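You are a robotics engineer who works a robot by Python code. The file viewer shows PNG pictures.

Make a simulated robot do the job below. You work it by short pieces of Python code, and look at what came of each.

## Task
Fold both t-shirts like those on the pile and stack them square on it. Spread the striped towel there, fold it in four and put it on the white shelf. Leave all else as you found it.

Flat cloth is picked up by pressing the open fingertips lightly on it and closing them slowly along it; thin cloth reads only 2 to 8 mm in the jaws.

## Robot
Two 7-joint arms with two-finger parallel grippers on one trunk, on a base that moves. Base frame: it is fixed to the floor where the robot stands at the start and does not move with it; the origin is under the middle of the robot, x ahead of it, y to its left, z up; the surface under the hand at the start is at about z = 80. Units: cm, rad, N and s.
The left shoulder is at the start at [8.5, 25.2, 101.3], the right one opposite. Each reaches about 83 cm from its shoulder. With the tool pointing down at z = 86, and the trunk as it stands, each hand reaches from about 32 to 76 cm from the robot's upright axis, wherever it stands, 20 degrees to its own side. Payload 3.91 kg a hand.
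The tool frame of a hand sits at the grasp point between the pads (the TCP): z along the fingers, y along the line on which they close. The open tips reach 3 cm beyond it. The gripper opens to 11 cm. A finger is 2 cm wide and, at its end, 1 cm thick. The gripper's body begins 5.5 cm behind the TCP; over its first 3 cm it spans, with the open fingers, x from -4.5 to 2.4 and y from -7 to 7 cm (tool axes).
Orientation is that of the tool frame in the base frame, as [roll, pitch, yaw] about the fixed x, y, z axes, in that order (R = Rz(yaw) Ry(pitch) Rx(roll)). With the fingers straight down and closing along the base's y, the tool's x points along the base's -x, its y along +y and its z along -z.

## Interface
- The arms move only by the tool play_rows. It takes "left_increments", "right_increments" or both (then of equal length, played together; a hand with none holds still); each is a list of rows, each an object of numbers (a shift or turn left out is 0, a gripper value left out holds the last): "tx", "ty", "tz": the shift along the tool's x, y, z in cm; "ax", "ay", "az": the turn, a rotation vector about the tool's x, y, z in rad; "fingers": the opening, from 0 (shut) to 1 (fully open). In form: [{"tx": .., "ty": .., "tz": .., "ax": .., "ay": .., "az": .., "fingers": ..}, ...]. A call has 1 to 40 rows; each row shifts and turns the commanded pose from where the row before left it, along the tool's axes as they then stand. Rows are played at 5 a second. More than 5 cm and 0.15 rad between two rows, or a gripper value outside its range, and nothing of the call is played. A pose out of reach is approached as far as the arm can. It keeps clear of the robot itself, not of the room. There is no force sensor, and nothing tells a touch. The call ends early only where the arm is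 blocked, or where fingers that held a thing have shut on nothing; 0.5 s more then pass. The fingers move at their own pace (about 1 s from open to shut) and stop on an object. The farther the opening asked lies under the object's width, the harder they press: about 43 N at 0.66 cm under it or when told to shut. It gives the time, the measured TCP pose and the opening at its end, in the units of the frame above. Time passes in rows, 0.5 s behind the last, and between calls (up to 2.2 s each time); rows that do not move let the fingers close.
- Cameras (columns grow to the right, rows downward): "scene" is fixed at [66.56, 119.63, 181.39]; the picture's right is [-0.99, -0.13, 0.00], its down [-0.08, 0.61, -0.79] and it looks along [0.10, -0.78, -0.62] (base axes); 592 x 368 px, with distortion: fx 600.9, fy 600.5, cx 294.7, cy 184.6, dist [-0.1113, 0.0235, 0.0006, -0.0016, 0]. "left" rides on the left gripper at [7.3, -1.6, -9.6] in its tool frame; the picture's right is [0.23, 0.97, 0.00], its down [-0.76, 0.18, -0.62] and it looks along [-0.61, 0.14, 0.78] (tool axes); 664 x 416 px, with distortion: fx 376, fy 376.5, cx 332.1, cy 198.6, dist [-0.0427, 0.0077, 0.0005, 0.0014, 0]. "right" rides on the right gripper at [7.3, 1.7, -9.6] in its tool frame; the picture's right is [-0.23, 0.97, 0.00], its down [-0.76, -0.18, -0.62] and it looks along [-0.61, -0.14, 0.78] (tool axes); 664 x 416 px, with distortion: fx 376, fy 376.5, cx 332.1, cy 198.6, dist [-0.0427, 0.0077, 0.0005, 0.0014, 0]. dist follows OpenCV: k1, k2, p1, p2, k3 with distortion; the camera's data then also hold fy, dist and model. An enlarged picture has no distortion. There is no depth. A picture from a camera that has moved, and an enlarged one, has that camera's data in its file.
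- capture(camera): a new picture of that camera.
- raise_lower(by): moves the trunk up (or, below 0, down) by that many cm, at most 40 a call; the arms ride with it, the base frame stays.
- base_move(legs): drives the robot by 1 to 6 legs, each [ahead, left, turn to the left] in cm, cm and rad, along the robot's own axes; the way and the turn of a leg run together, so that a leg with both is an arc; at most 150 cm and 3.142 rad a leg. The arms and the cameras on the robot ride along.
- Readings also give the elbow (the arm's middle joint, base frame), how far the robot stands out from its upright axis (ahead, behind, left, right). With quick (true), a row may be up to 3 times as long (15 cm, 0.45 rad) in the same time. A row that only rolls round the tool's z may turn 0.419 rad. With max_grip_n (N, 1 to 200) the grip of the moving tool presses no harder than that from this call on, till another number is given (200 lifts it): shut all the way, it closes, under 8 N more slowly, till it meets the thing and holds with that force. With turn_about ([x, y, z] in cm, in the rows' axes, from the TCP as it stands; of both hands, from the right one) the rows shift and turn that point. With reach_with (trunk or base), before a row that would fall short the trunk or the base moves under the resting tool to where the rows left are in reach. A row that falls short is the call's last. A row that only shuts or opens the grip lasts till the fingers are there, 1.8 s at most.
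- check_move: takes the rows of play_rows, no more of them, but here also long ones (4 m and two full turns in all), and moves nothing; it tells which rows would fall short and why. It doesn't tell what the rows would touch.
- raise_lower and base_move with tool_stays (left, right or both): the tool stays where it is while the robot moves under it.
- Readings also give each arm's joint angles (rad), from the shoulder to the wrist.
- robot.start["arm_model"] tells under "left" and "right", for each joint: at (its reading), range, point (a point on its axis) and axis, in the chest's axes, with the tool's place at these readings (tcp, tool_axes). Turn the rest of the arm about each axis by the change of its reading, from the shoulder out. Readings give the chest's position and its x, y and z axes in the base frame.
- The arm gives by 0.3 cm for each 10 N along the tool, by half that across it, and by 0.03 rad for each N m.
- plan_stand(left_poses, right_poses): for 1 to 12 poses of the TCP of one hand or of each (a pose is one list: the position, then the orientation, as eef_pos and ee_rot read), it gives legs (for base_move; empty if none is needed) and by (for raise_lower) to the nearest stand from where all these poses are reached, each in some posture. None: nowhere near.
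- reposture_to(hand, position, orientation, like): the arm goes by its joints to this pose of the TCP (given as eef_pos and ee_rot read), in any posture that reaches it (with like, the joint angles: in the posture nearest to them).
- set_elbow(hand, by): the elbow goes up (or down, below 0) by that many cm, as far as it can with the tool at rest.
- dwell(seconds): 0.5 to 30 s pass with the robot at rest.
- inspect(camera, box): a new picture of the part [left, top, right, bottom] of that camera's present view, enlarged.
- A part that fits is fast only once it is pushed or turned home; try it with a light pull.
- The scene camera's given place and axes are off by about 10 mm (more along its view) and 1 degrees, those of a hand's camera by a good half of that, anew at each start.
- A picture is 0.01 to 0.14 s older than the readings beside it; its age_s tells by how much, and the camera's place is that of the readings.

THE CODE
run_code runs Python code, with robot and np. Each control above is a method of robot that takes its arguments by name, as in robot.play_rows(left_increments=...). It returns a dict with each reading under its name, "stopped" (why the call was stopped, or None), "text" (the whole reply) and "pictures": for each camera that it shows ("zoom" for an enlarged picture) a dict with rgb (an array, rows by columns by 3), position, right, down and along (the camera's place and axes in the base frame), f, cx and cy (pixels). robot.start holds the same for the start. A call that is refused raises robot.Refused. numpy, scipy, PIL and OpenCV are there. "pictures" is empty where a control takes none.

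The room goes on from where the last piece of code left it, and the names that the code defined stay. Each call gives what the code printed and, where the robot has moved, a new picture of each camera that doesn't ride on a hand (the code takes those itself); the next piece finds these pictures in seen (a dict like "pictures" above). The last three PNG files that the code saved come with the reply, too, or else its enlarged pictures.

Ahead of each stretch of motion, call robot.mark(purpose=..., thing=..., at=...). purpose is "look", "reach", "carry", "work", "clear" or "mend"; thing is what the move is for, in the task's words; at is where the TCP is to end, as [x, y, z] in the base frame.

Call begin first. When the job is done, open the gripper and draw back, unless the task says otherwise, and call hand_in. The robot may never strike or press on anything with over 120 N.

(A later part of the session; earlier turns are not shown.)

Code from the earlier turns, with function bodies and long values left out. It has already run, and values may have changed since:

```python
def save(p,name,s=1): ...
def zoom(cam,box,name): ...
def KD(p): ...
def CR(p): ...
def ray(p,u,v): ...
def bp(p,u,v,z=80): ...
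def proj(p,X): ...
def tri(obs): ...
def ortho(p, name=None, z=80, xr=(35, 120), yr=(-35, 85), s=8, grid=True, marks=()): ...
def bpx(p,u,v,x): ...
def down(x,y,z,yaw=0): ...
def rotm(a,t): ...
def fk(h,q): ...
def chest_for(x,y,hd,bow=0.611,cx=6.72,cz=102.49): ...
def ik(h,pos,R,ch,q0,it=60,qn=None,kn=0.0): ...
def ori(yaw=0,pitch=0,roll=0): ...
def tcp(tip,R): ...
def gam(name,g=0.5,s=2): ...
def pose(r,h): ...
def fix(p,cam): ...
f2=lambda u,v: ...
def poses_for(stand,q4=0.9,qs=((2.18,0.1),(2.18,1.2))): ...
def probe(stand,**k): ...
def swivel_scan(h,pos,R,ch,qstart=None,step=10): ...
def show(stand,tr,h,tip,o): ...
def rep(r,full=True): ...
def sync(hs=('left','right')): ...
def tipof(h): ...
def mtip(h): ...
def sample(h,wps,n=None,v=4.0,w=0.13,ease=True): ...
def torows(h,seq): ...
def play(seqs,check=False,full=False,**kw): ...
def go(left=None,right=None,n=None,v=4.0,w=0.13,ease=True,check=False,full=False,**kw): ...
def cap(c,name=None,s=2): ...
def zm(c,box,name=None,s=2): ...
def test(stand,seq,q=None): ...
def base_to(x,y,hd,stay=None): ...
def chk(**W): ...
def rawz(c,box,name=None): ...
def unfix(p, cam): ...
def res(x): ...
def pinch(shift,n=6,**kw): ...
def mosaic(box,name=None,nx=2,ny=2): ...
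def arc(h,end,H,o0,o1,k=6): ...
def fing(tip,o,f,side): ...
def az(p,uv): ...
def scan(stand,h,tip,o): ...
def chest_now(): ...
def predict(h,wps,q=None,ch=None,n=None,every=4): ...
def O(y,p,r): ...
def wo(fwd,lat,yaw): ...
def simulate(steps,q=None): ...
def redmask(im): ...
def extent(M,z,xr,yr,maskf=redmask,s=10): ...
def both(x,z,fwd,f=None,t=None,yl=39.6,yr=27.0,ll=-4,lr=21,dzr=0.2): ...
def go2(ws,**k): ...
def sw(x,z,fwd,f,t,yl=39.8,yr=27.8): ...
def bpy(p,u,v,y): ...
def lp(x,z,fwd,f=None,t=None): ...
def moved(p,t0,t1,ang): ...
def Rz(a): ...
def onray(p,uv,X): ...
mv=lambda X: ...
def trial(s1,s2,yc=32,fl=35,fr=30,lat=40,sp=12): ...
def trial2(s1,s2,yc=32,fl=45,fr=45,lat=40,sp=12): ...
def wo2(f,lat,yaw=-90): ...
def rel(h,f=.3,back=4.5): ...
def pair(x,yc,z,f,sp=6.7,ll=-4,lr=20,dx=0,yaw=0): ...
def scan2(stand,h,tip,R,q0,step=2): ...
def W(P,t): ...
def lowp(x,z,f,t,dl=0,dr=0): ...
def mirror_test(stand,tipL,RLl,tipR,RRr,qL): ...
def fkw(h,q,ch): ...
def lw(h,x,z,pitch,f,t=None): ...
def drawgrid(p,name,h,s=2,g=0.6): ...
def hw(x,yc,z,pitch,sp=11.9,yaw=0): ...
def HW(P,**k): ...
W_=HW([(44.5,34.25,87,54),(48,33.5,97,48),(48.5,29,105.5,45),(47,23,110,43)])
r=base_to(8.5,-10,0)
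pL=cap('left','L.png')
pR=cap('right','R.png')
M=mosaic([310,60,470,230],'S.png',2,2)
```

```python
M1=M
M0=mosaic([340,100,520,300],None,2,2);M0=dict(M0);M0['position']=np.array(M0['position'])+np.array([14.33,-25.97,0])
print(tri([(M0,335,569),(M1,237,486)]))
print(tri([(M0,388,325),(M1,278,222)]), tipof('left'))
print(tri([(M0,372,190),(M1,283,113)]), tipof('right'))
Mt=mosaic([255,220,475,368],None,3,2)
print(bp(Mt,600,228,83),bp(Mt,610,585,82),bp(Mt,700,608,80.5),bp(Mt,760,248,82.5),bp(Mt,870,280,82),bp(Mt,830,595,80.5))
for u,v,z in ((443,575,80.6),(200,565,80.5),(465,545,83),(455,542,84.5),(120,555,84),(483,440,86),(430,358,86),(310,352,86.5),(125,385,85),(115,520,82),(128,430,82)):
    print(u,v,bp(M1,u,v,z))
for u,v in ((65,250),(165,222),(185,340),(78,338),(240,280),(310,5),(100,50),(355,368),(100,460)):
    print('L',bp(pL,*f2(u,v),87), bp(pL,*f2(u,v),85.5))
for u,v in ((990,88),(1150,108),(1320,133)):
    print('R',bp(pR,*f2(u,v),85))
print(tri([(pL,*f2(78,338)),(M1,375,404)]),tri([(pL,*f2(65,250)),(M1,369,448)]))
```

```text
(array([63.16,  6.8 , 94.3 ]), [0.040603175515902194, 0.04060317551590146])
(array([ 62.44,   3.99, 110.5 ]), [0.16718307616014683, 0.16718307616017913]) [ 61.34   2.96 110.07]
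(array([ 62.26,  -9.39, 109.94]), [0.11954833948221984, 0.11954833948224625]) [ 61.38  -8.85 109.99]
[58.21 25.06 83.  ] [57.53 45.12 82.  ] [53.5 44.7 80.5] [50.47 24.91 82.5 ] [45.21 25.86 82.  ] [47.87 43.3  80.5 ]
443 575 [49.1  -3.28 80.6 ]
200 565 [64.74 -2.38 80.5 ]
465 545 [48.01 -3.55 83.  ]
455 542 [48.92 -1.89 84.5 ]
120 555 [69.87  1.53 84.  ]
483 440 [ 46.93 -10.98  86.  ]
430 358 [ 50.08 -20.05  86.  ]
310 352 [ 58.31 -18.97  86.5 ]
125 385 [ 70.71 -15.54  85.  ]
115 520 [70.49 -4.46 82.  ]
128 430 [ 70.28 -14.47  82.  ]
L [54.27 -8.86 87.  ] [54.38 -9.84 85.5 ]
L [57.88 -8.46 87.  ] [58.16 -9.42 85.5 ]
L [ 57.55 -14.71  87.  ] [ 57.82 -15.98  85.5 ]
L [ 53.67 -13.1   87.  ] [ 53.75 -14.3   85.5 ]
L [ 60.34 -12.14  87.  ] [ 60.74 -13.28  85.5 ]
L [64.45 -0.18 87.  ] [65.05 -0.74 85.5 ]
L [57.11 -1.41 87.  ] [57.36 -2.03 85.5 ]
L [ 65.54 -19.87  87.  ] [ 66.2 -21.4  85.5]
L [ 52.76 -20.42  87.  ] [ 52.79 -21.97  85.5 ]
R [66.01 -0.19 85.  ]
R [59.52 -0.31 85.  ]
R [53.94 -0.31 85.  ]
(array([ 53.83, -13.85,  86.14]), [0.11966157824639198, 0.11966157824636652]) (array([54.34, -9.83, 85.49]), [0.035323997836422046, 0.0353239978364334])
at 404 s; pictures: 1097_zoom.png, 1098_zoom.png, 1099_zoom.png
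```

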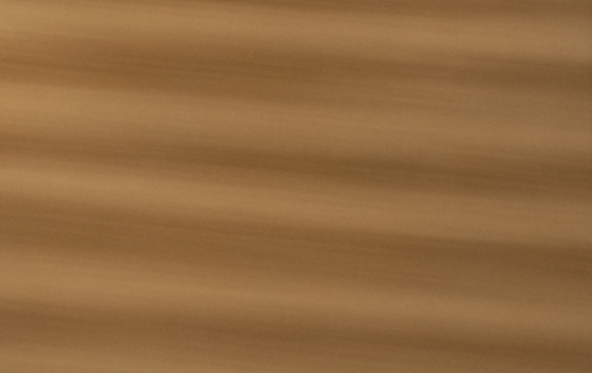

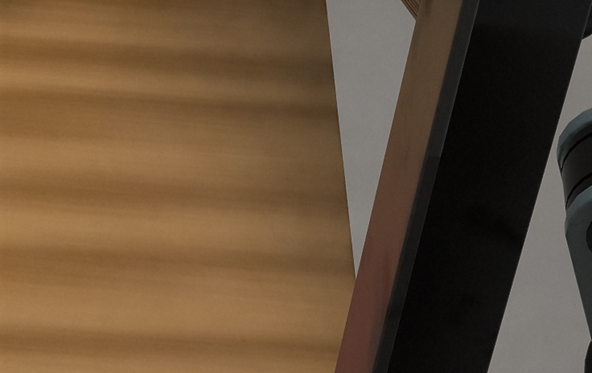

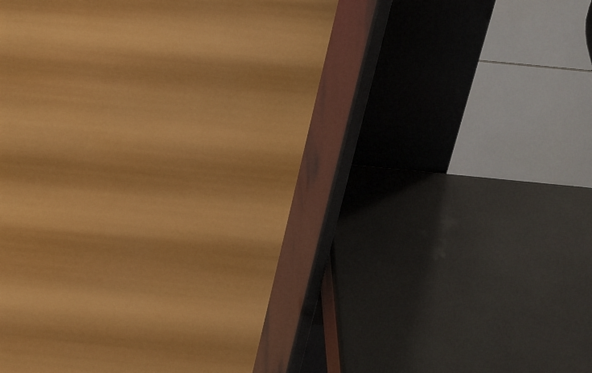

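```python
W_=HW([(54,-8.5,107.5,37),(48.6,-10.9,103.3,28)],sp=11.85)
predict('left',W_['left'],n=12);predict('right',W_['right'],n=12)
robot.mark(purpose='carry',thing='green t-shirt',at=[66,-11,92])
r=go(**W_,n=13)
pL=cap('left','L.png');pR=cap('right','R.png');gam('L.png',.7,1);gam('R.png',.7,1)
M=mosaic([320,90,470,230],'S.png',2,2)
```

```text
l 3 tip [ 57.  -0. 109.] elb [ 42.  27. 109.] wr [ 43.   1. 126.] q [ 1.51  0.44 -0.92  2.22  0.75 -1.99 -0.34] 
l 7 tip [ 52.  -3. 107.] elb [ 44.  26. 112.] wr [ 40.  -2. 125.] q [ 1.62  0.41 -1.11  2.28  0.91 -1.99 -0.07] 
l 11 tip [ 49.  -5. 103.] elb [ 44.  25. 111.] wr [ 38.  -3. 123.] q [ 1.61  0.37 -1.18  2.31  0.99 -1.98  0.07] 
r 3 tip [ 57. -12. 109.] elb [ 44. -41. 109.] wr [ 43. -15. 126.] q [ 1.53  0.25 -0.99  2.11  0.68 -1.97 -0.3 ] 
r 7 tip [ 52. -15. 107.] elb [ 43. -45. 109.] wr [ 40. -18. 125.] q [ 1.54  0.37 -1.03  2.28  0.86 -1.98 -0.13] 
r 11 tip [ 49. -17. 103.] elb [ 42. -47. 108.] wr [ 38. -20. 123.] q [ 1.48  0.43 -1.05  2.37  0.95 -1.99 -0.04] 
l tcp [47.12, -4.68, 105.95] open 0.62 elb [44.12, 25.58, 113.61] 
r tcp [47.2, -17.18, 105.95] open 0.73 elb [43.01, -49.58, 116.2]
at 412 s; pictures: scene, L.png, R.png, S.png
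```

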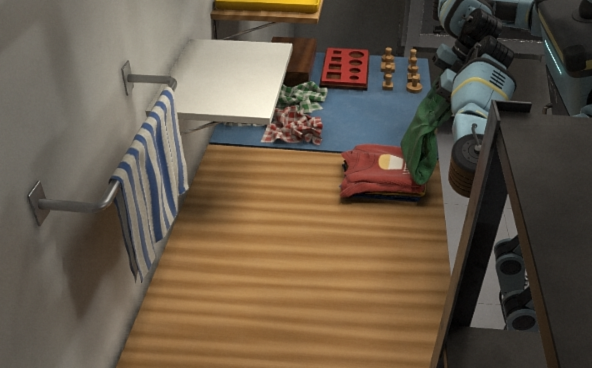

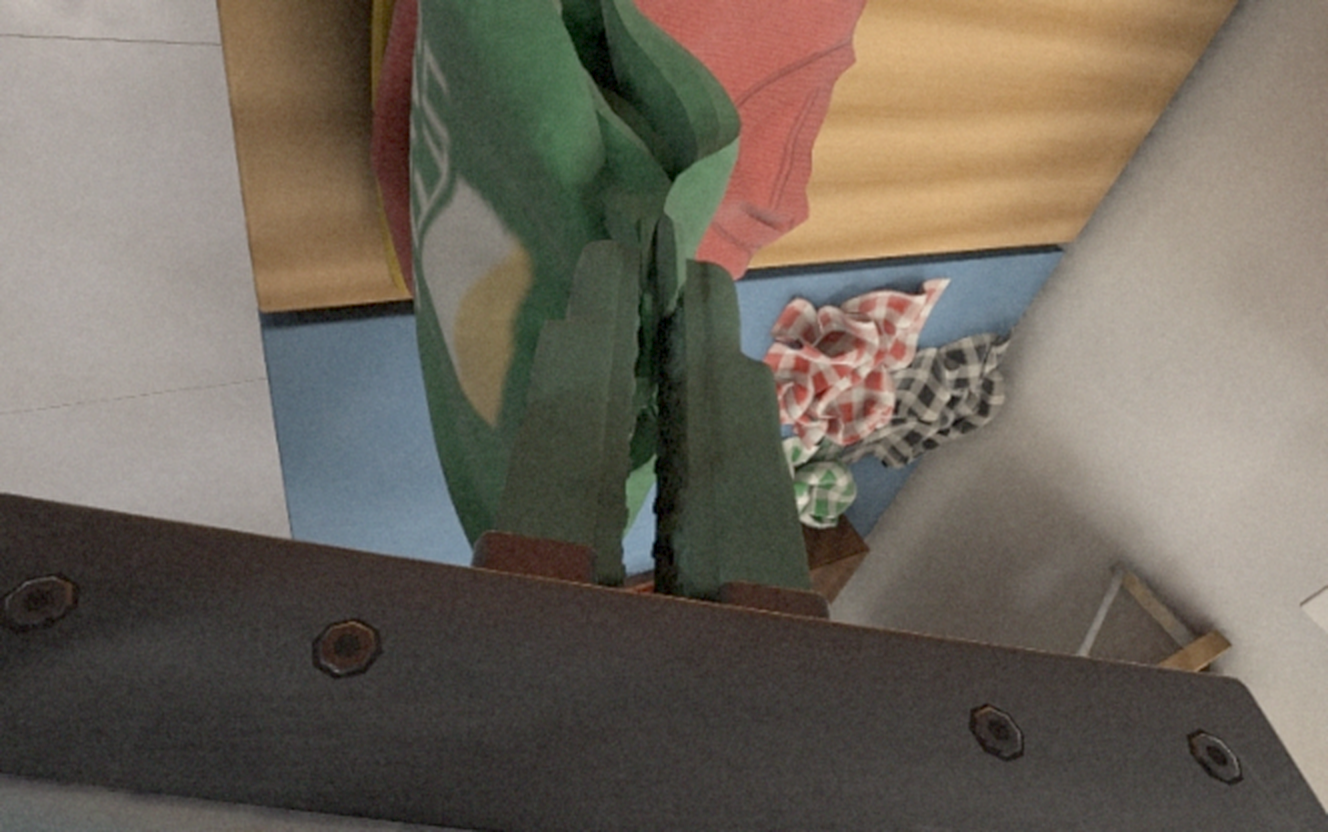

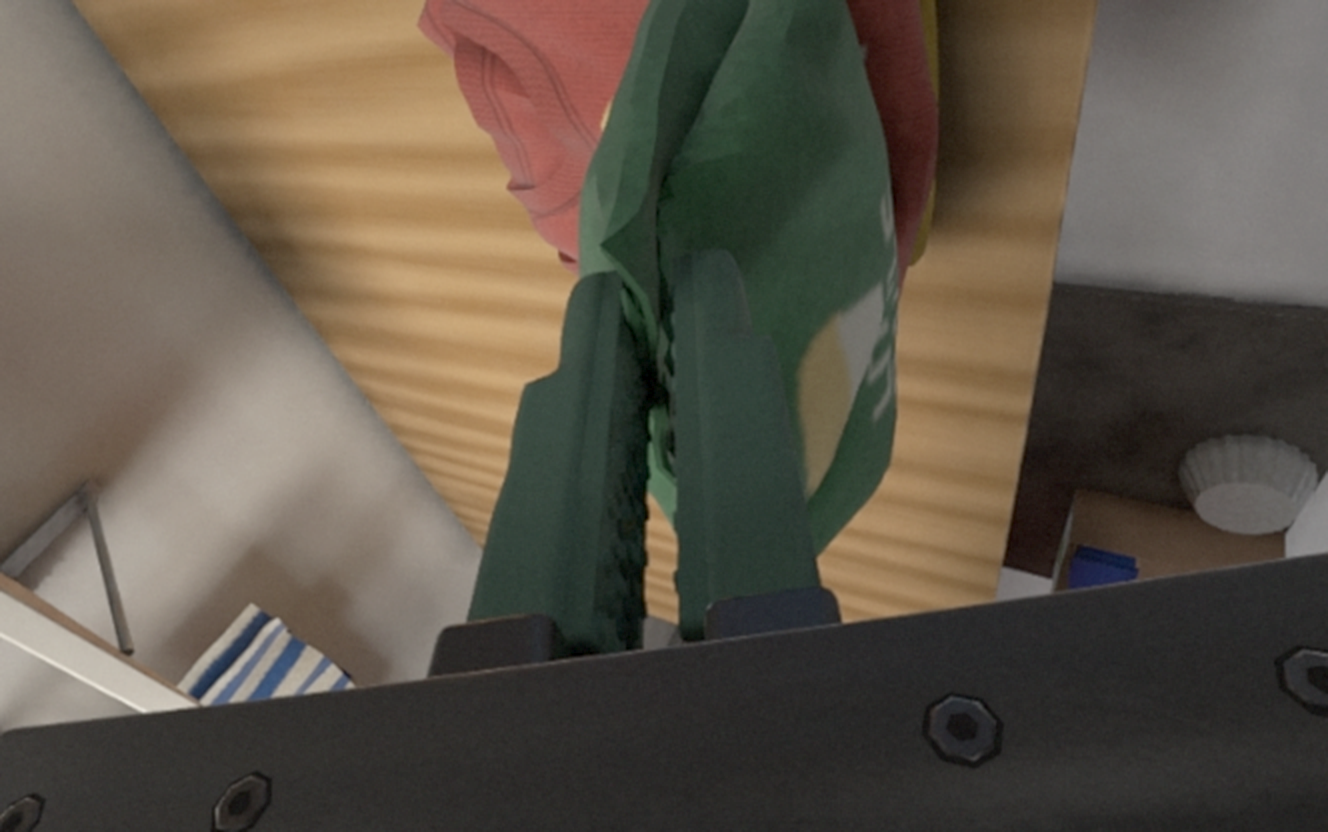

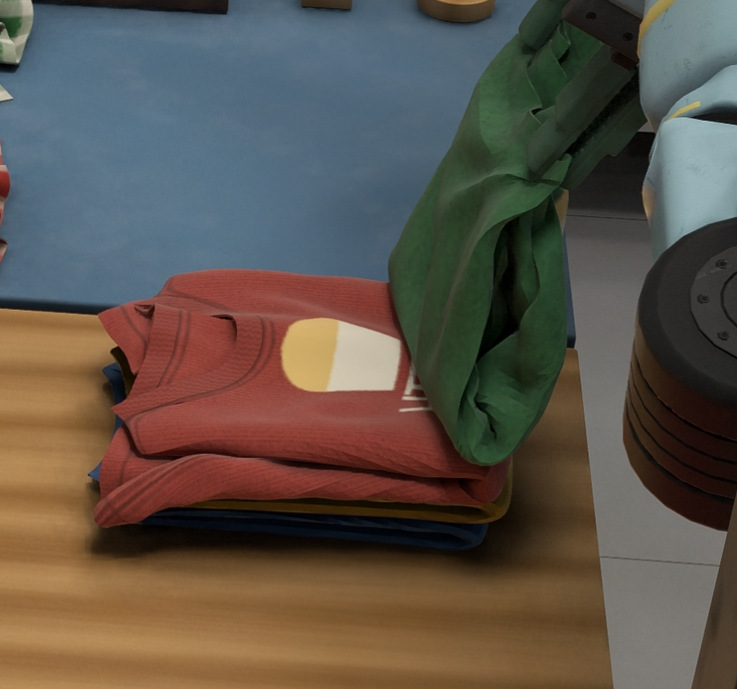

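```python
print(bpy(M,485,465,-1.2),bpy(M,565,340,-2),bpy(M,390,280,-19),bpy(M,390,280,-15),bp(M,390,280,88),bpy(M,420,380,-5),bp(M,420,380,88))
z=zm('right',[300,0,520,140],'R.png',2);gam('R.png',.6,1)
z=zm('left',[160,0,400,150],'L.png',2);gam('L.png',.6,1)
for u,v in ((865,50),(885,150),(900,290)):
    print([bp(pR,*f2(u,v),zz) for zz in (87,90,93)])
print(bp(pR,*f2(938,120),84),bp(pL,*f2(375,150),84))
```

```text
[50.02 -1.2  87.56] [47.04 -2.   95.26] [ 54.56 -19.    86.51] [ 54.92 -15.    89.24] [ 54.75 -16.82  88.  ] [53.55 -5.   89.89] [53.28 -7.58 88.  ]
[array([ 49.36, -14.04,  87.  ]), array([ 48.46, -15.4 ,  90.  ]), array([ 47.55, -16.75,  93.  ])]
[array([ 48.78, -10.31,  87.  ]), array([ 47.95, -12.11,  90.  ]), array([ 47.11, -13.92,  93.  ])]
[array([48.3 , -3.73, 87.  ]), array([47.52, -6.32, 90.  ]), array([46.75, -8.91, 93.  ])]
[47.53 -9.89 84.  ] [ 47.26 -12.39  84.  ]
at 416 s; pictures: R.png, L.png
```

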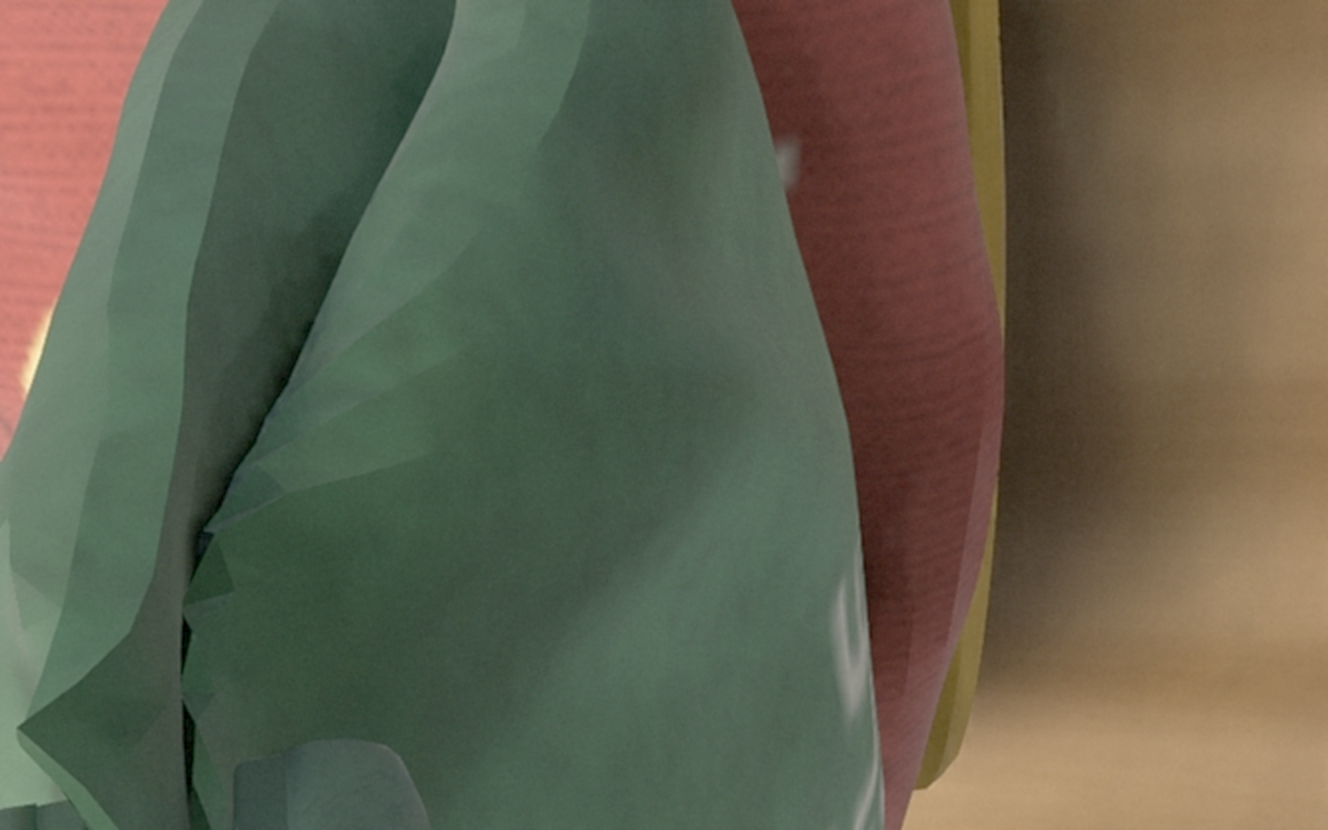

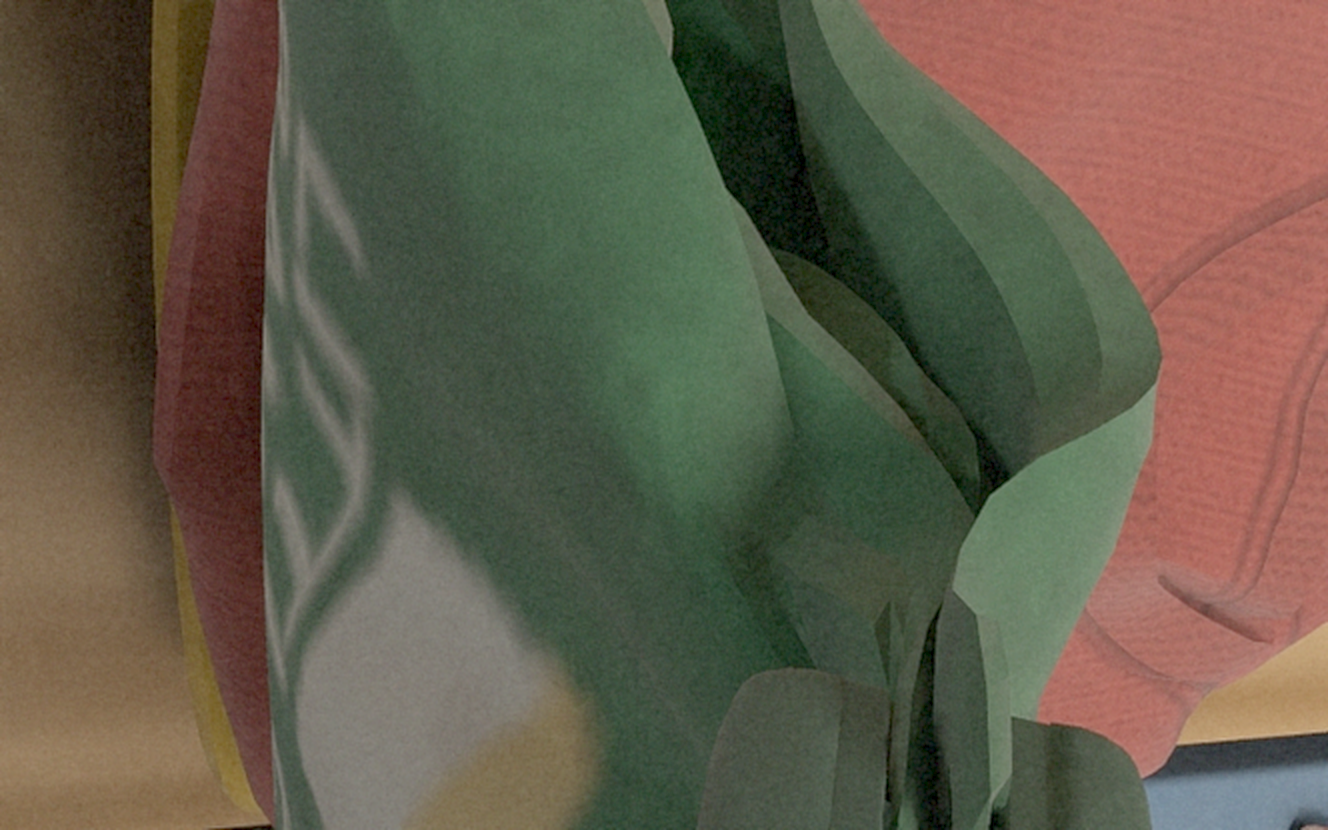

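```python
W_=HW([(47.9,-10.9,101.7,27),(50.6,-10.9,100,22),(55,-10.9,97.9,15),(59.6,-10.9,95,7)],sp=11.85)
r=go(**W_,n=14)
pL=cap('left','L.png');pR=cap('right','R.png');gam('L.png',.7,1);gam('R.png',.7,1)
M=mosaic([320,90,470,230],'S.png',2,2)
```

```text
l tcp [59.13, -4.65, 97.95] open 0.62 elb [44.32, 24.69, 113.09] 
r tcp [59.23, -17.12, 97.93] open 0.73 elb [43.39, -47.2, 112.6] 
  dev left [-0.11  0.12 -0.02]
  dev right [-0.01  0.12 -0.02]
at 424 s; pictures: scene, L.png, R.png, S.png
```

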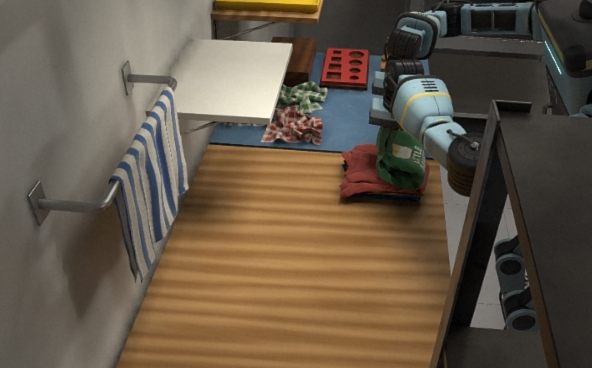

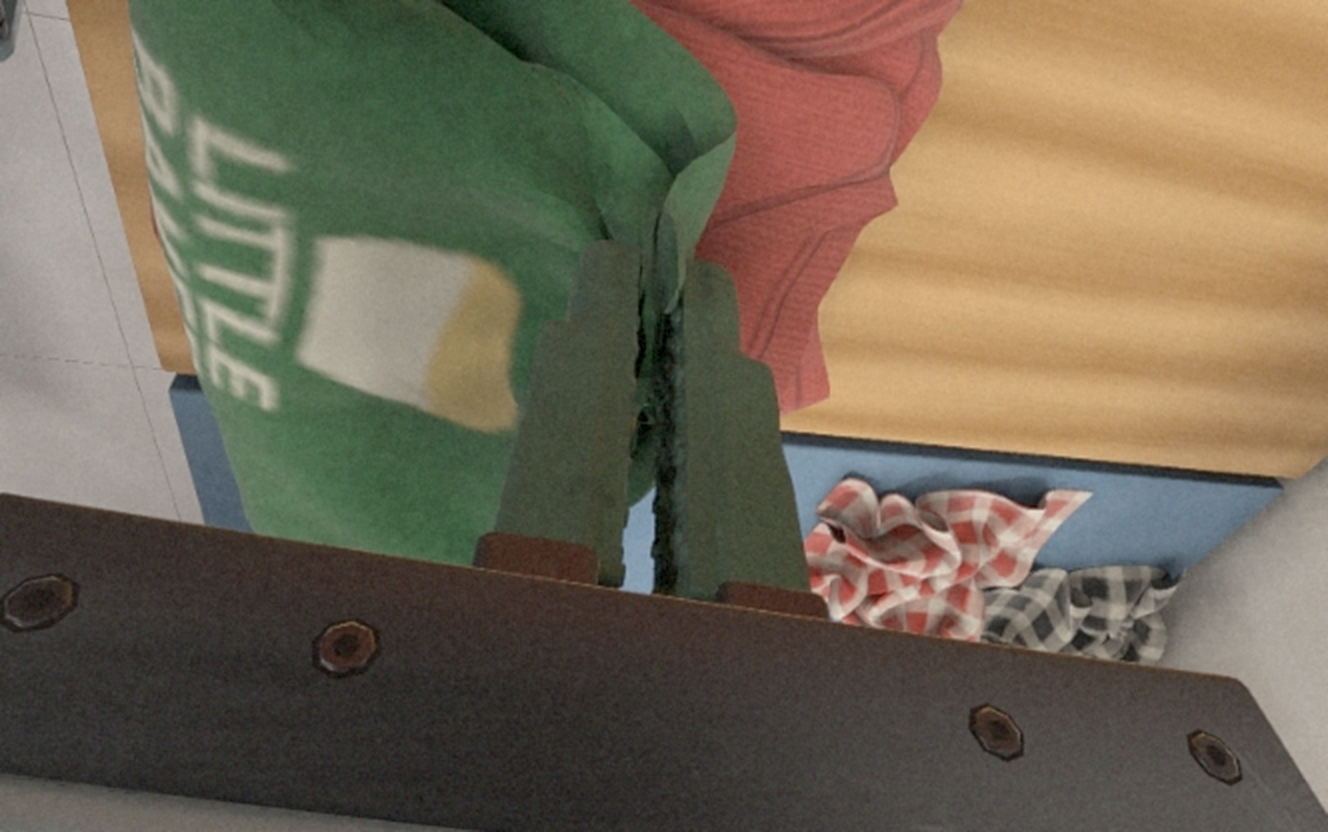

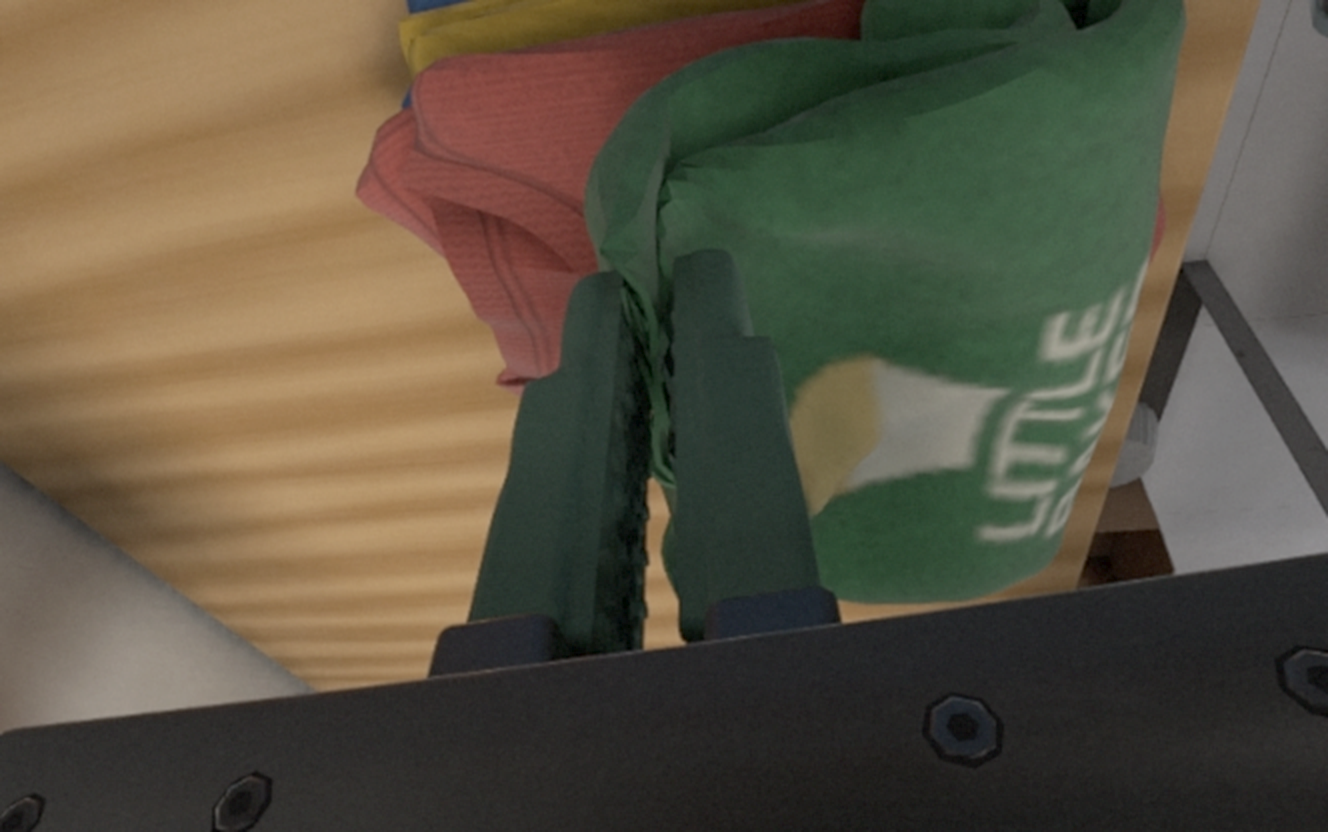

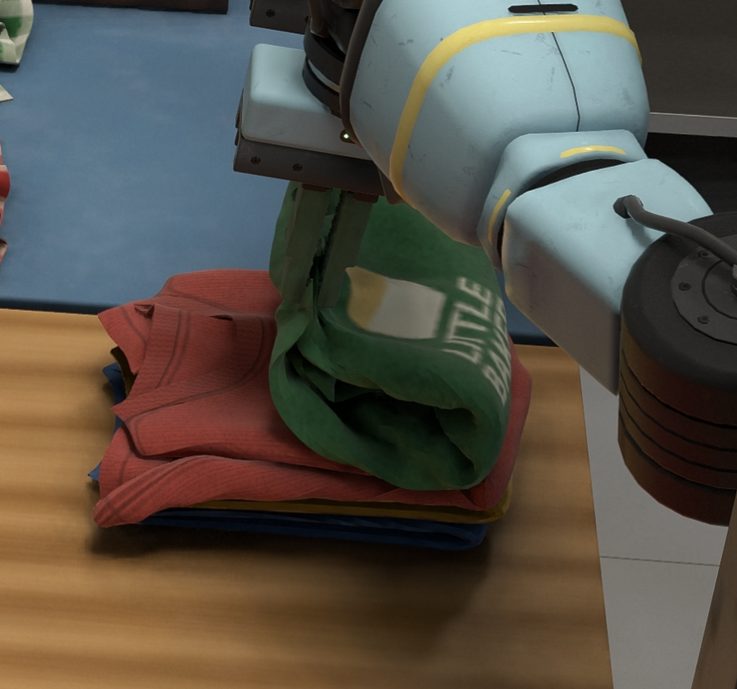

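```python
print(bp(M,440,490,86),bp(M,510,400,89),bp(pR,*f2(760,42),87),bp(pR,*f2(600,40),85.5),bp(pR,*f2(600,15),83),bp(pR,*f2(1100,0),88))
W_=HW([(63.2,-10.9,92.3,-2),(65.9,-10.9,89.4,-11)],sp=11.85)
predict('left',W_['left'],n=8)
r=go(**W_,n=8)
pL=cap('left','L.png');pR=cap('right','R.png');gam('L.png',.7,1);gam('R.png',.7,1)
M=mosaic([320,90,470,230],'S.png',2,2)
```

```text
[52.14 -0.79 86.  ] [48.77 -5.06 89.  ] [ 57.46 -17.96  87.  ] [ 61.66 -18.22  85.5 ] [ 62.12 -18.02  83.  ] [ 50.25 -17.95  88.  ]
l 3 tip [63. -5. 92.] elb [ 45.  21. 113.] wr [ 64.  -3. 114.] q [ 1.68  0.26 -1.36  1.3   1.38 -1.61 -0.56] 
l 7 tip [66. -5. 89.] elb [ 46.  15. 112.] wr [ 70.  -3. 111.] q [ 1.68  0.09 -1.36  0.86  1.45 -1.65 -0.82] 
l tcp [66.39, -4.71, 92.39] open 0.59 elb [45.51, 15.4, 112.19] 
r tcp [66.44, -17.09, 92.31] open 0.7 elb [45.31, -38.19, 111.7] 
  dev right [-0.03  0.15 -0.01]
at 432 s; pictures: scene, L.png, R.png, S.png
```

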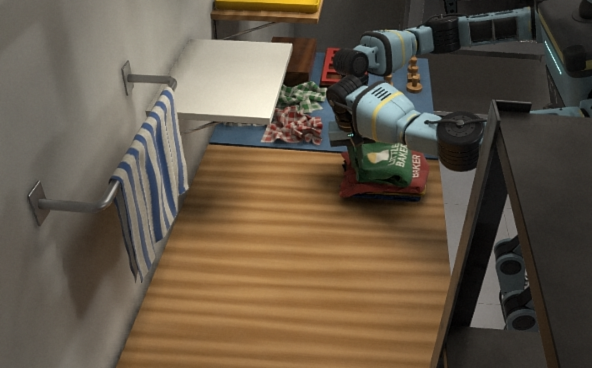

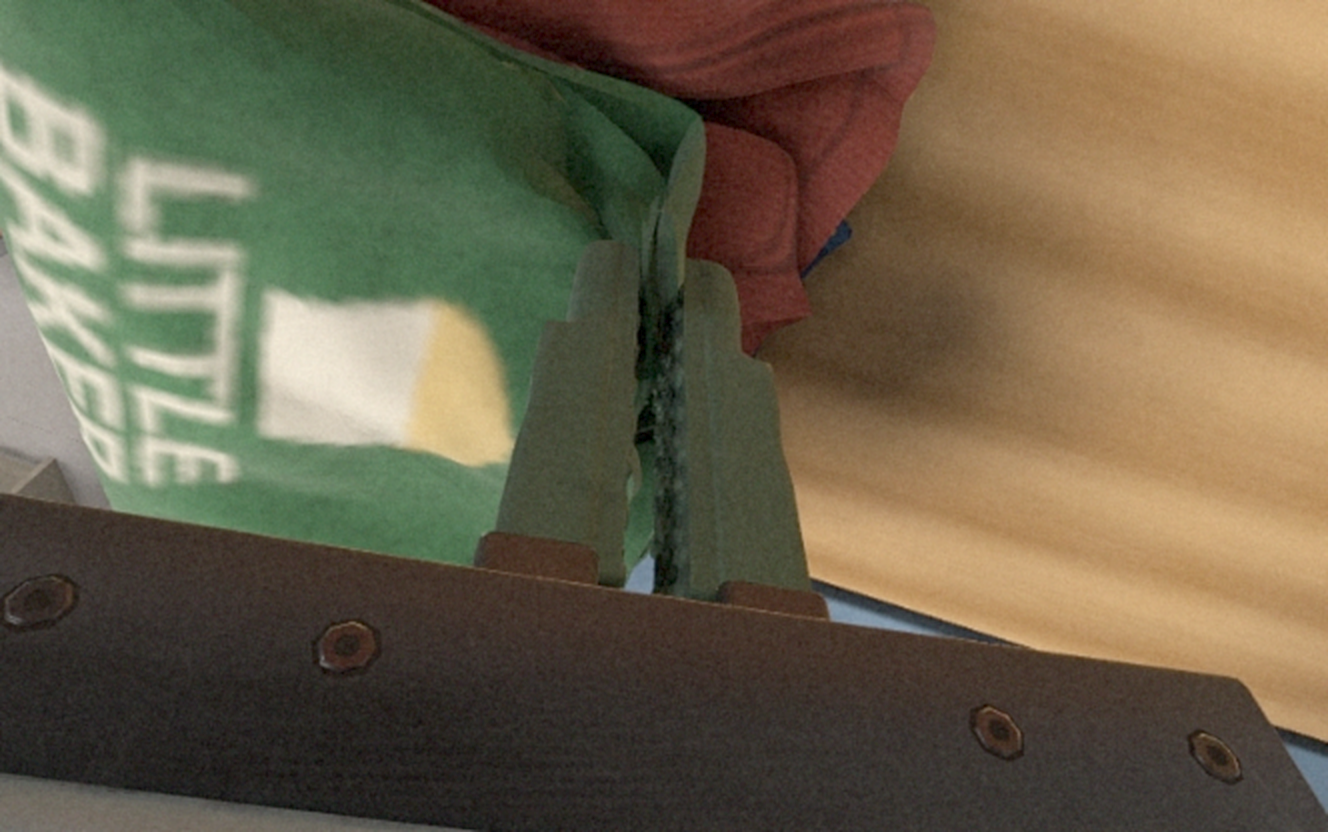

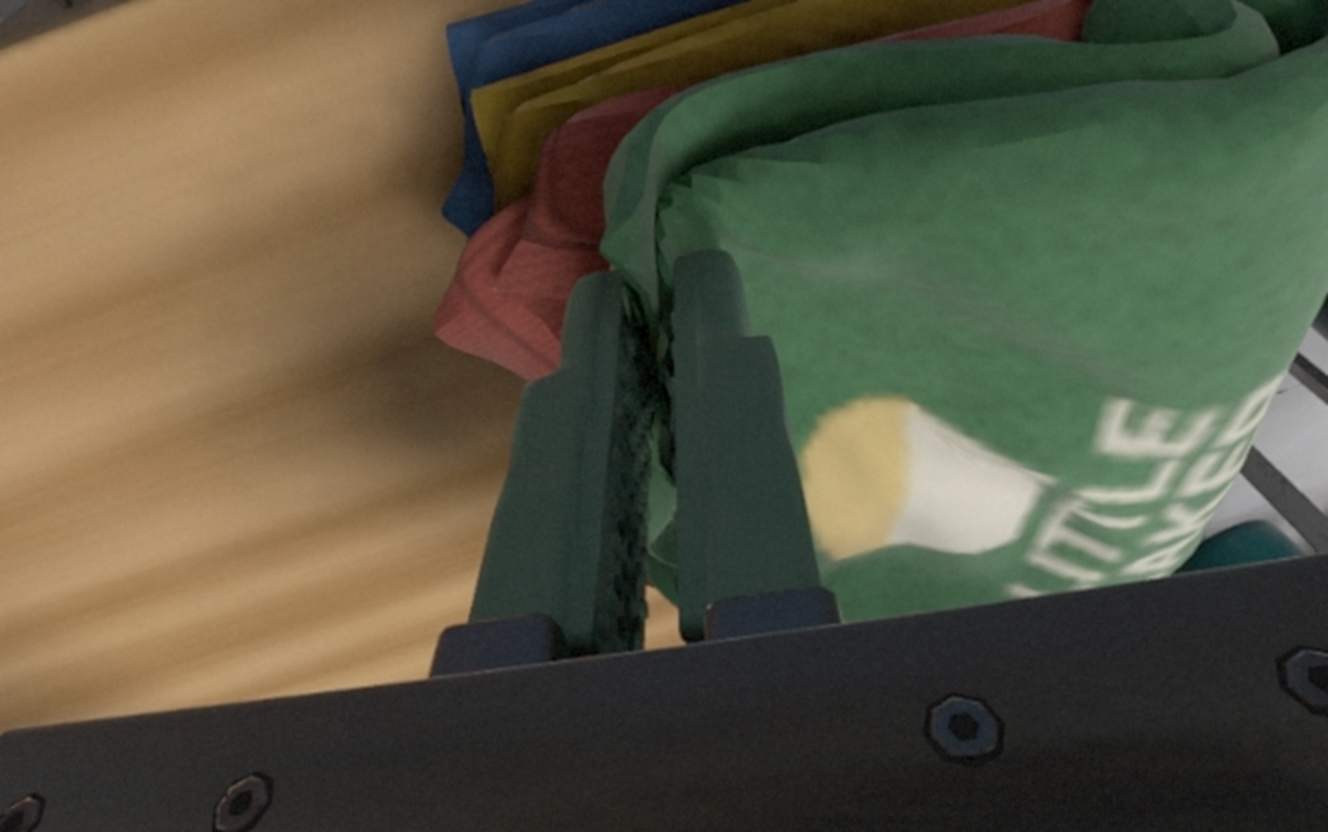

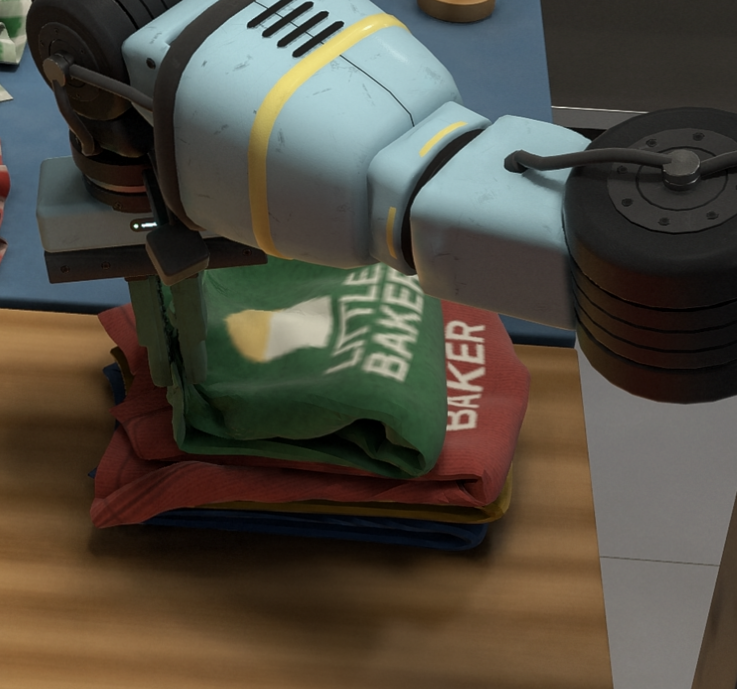

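```python
print(bp(M,445,420,88),bp(M,420,475,86),bp(M,190,452,86.5),bp(M,225,322,90),bp(M,281,355,86))
robot.mark(purpose='mend',thing='green t-shirt',at=[63,-11,92])
W_=HW([(61,-10.9,96.5,3),(54,-10.9,102.3,17),(48.3,-10.9,104,27),(46.8,-10.9,103.2,29)],sp=11.85)
r=go(**W_,n=14)
M=mosaic([320,90,470,230],'S.png',2,2)
```

```text
[52.04 -4.21 88.  ] [53.15 -1.92 86.  ] [65.21 -1.67 86.5 ] [63.87 -8.75 90.  ] [ 60.56 -11.65  86.  ]
l tcp [45.28, -4.68, 105.84] open 0.59 elb [44.39, 26.41, 119.91] 
r tcp [45.27, -17.13, 105.86] open 0.7 elb [43.2, -49.32, 116.4] 
  dev right [-0.09  0.11  0.06]
at 436 s; pictures: scene, S.png
```

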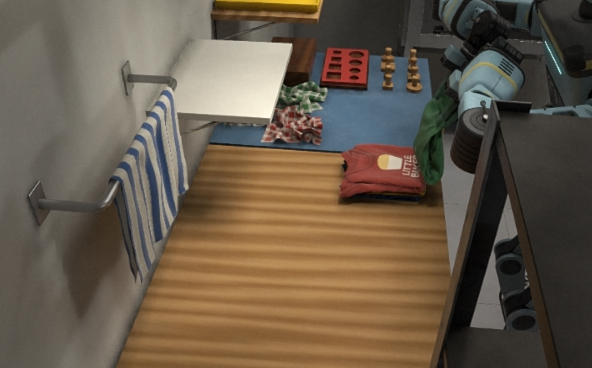

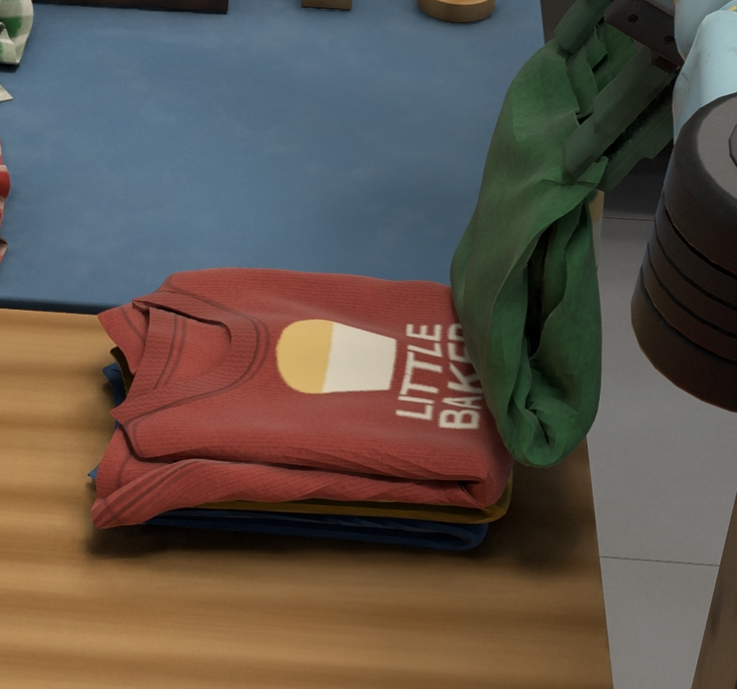

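```python
print(bpy(M,537,467,-1.2))
W_=HW([(48.0,-10.9,101.7,27),(50.3,-10.9,99.7,22),(54.2,-10.9,97.4,14),(58.2,-10.9,94.6,5),(61.2,-10.9,92,-5),(62.8,-10.9,90,-14)],sp=11.85)
r=go(**W_,n=18)
pL=cap('left','L.png');pR=cap('right','R.png');gam('L.png',.7,1);gam('R.png',.7,1)
M=mosaic([320,90,470,230],'S.png',2,2)
```

```text
[47.38 -1.2  87.7 ]
l tcp [63.41, -4.66, 92.94] open 0.57 elb [45.6, 17.89, 113.0] 
r tcp [63.49, -17.06, 92.9] open 0.7 elb [45.01, -40.32, 111.42] 
  dev left [-0.11  0.11  0.04]
  dev right [-0.03  0.18  0.02]
at 441 s; pictures: scene, L.png, R.png, S.png
```

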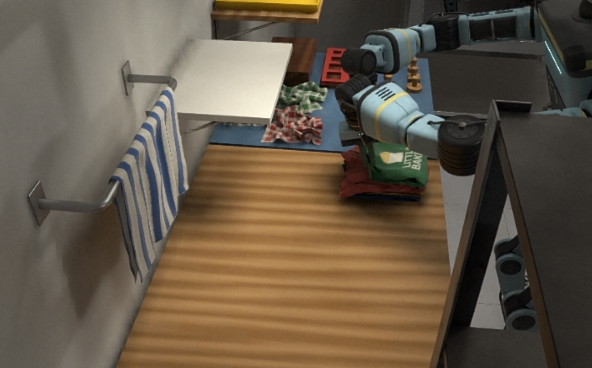

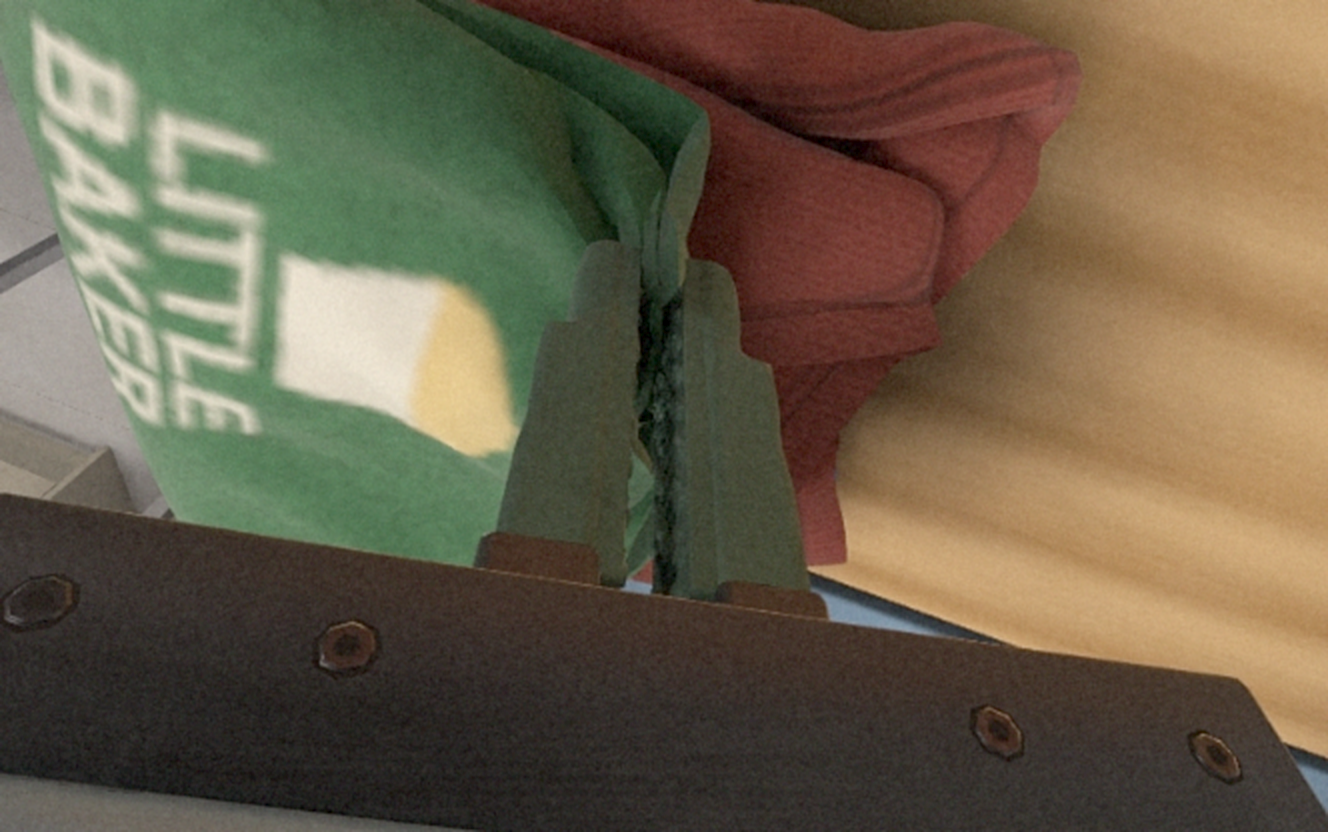

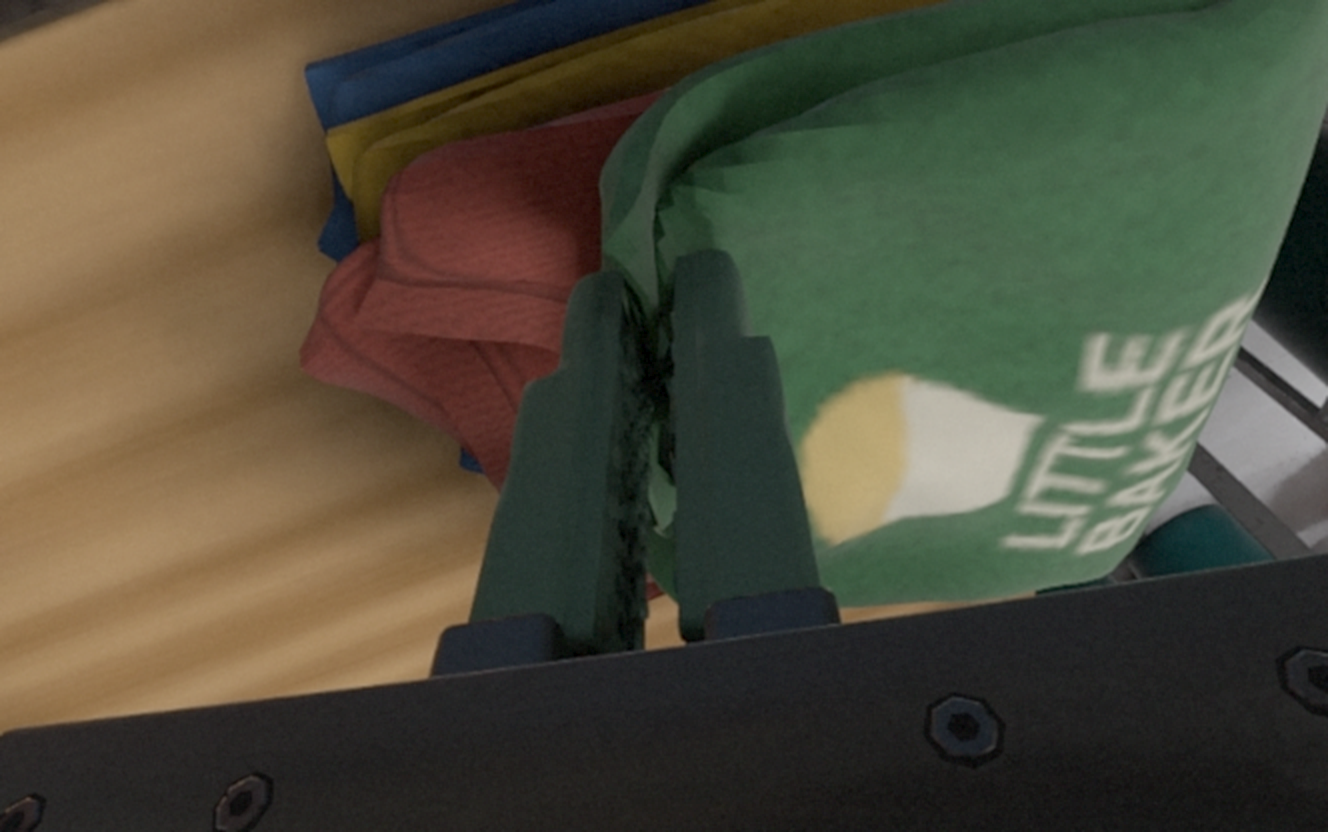

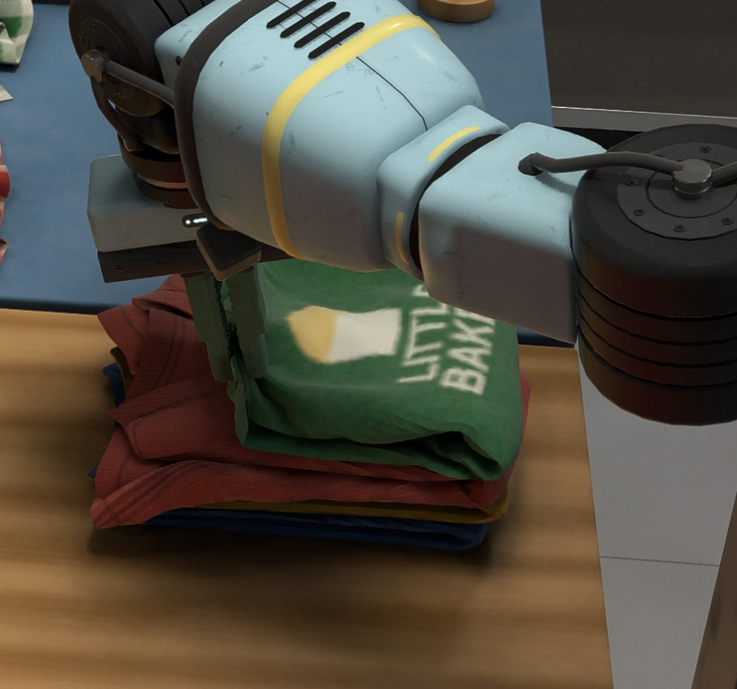

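```python
def nearw(h,x,z,pitch,f,t,yc=-10.9,sp=11.85):
    R=wo2(pitch,-4) if h=='left' else wo2(pitch,8,90)
    side=-1 if R[0,1]>0 else 1   # finger on the -x side
    return (fing((x,yc+(sp/2 if h=='left' else -sp/2),z),R,f,side),R,f,t)
P=[(63.7,89.5,-13,0.,2),(63.7,89.5,-8,.25,4.5),(64.2,89.5,-3,.5,6.5),(67,89.4,3,.55,9.5),(69.3,89.3,8,.55,12),(70,92.5,12,.55,14),(67,97,18,.55,17)]
W_={h:[nearw(h,*p) for p in P] for h in('left','right')}
predict('left',W_['left'],n=17,every=3)
robot.mark(purpose='clear',thing='green t-shirt',at=[69,-11,101])
r=go(**W_,n=17,ease=False)
pL=cap('left','L.png');pR=cap('right','R.png');gam('L.png',.7,1);gam('R.png',.7,1)
M=mosaic([320,90,470,230],'S.png',2,2)
```

```text
l 2 tip [64. -5. 89.] elb [ 46.  17. 113.] wr [ 69.  -3. 111.] q [ 1.7   0.15 -1.45  0.98  1.55 -1.62 -0.74] 
l 5 tip [66. -5. 89.] elb [ 46.  18. 113.] wr [ 68.  -3. 111.] q [ 1.71  0.17 -1.46  1.02  1.48 -1.53 -0.72] 
l 8 tip [70. -5. 90.] elb [ 46.  17. 114.] wr [ 69.  -3. 111.] q [ 1.73  0.15 -1.48  0.97  1.4  -1.44 -0.75] 
l 11 tip [73. -5. 90.] elb [ 46.  17. 114.] wr [ 69.  -3. 112.] q [ 1.74  0.14 -1.49  0.96  1.33 -1.35 -0.75] 
l 14 tip [72. -5. 96.] elb [ 46.  20. 117.] wr [ 66.  -3. 117.] q [ 1.82  0.23 -1.49  1.18  1.28 -1.38 -0.62] 
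l 16 tip [70. -5. 98.] elb [ 46.  22. 118.] wr [ 63.  -3. 119.] q [ 1.85  0.29 -1.49  1.37  1.25 -1.4  -0.5 ] 
l tcp [68.92, -4.64, 100.77] open 5.96 elb [45.61, 22.0, 117.9] 
r tcp [68.85, -17.19, 100.8] open 6.01 elb [44.79, -44.6, 115.6] 
  dev left [-0.03  0.13 -0.01]
  dev right [-0.11  0.05  0.04]
at 445 s; pictures: scene, L.png, R.png, S.png
```

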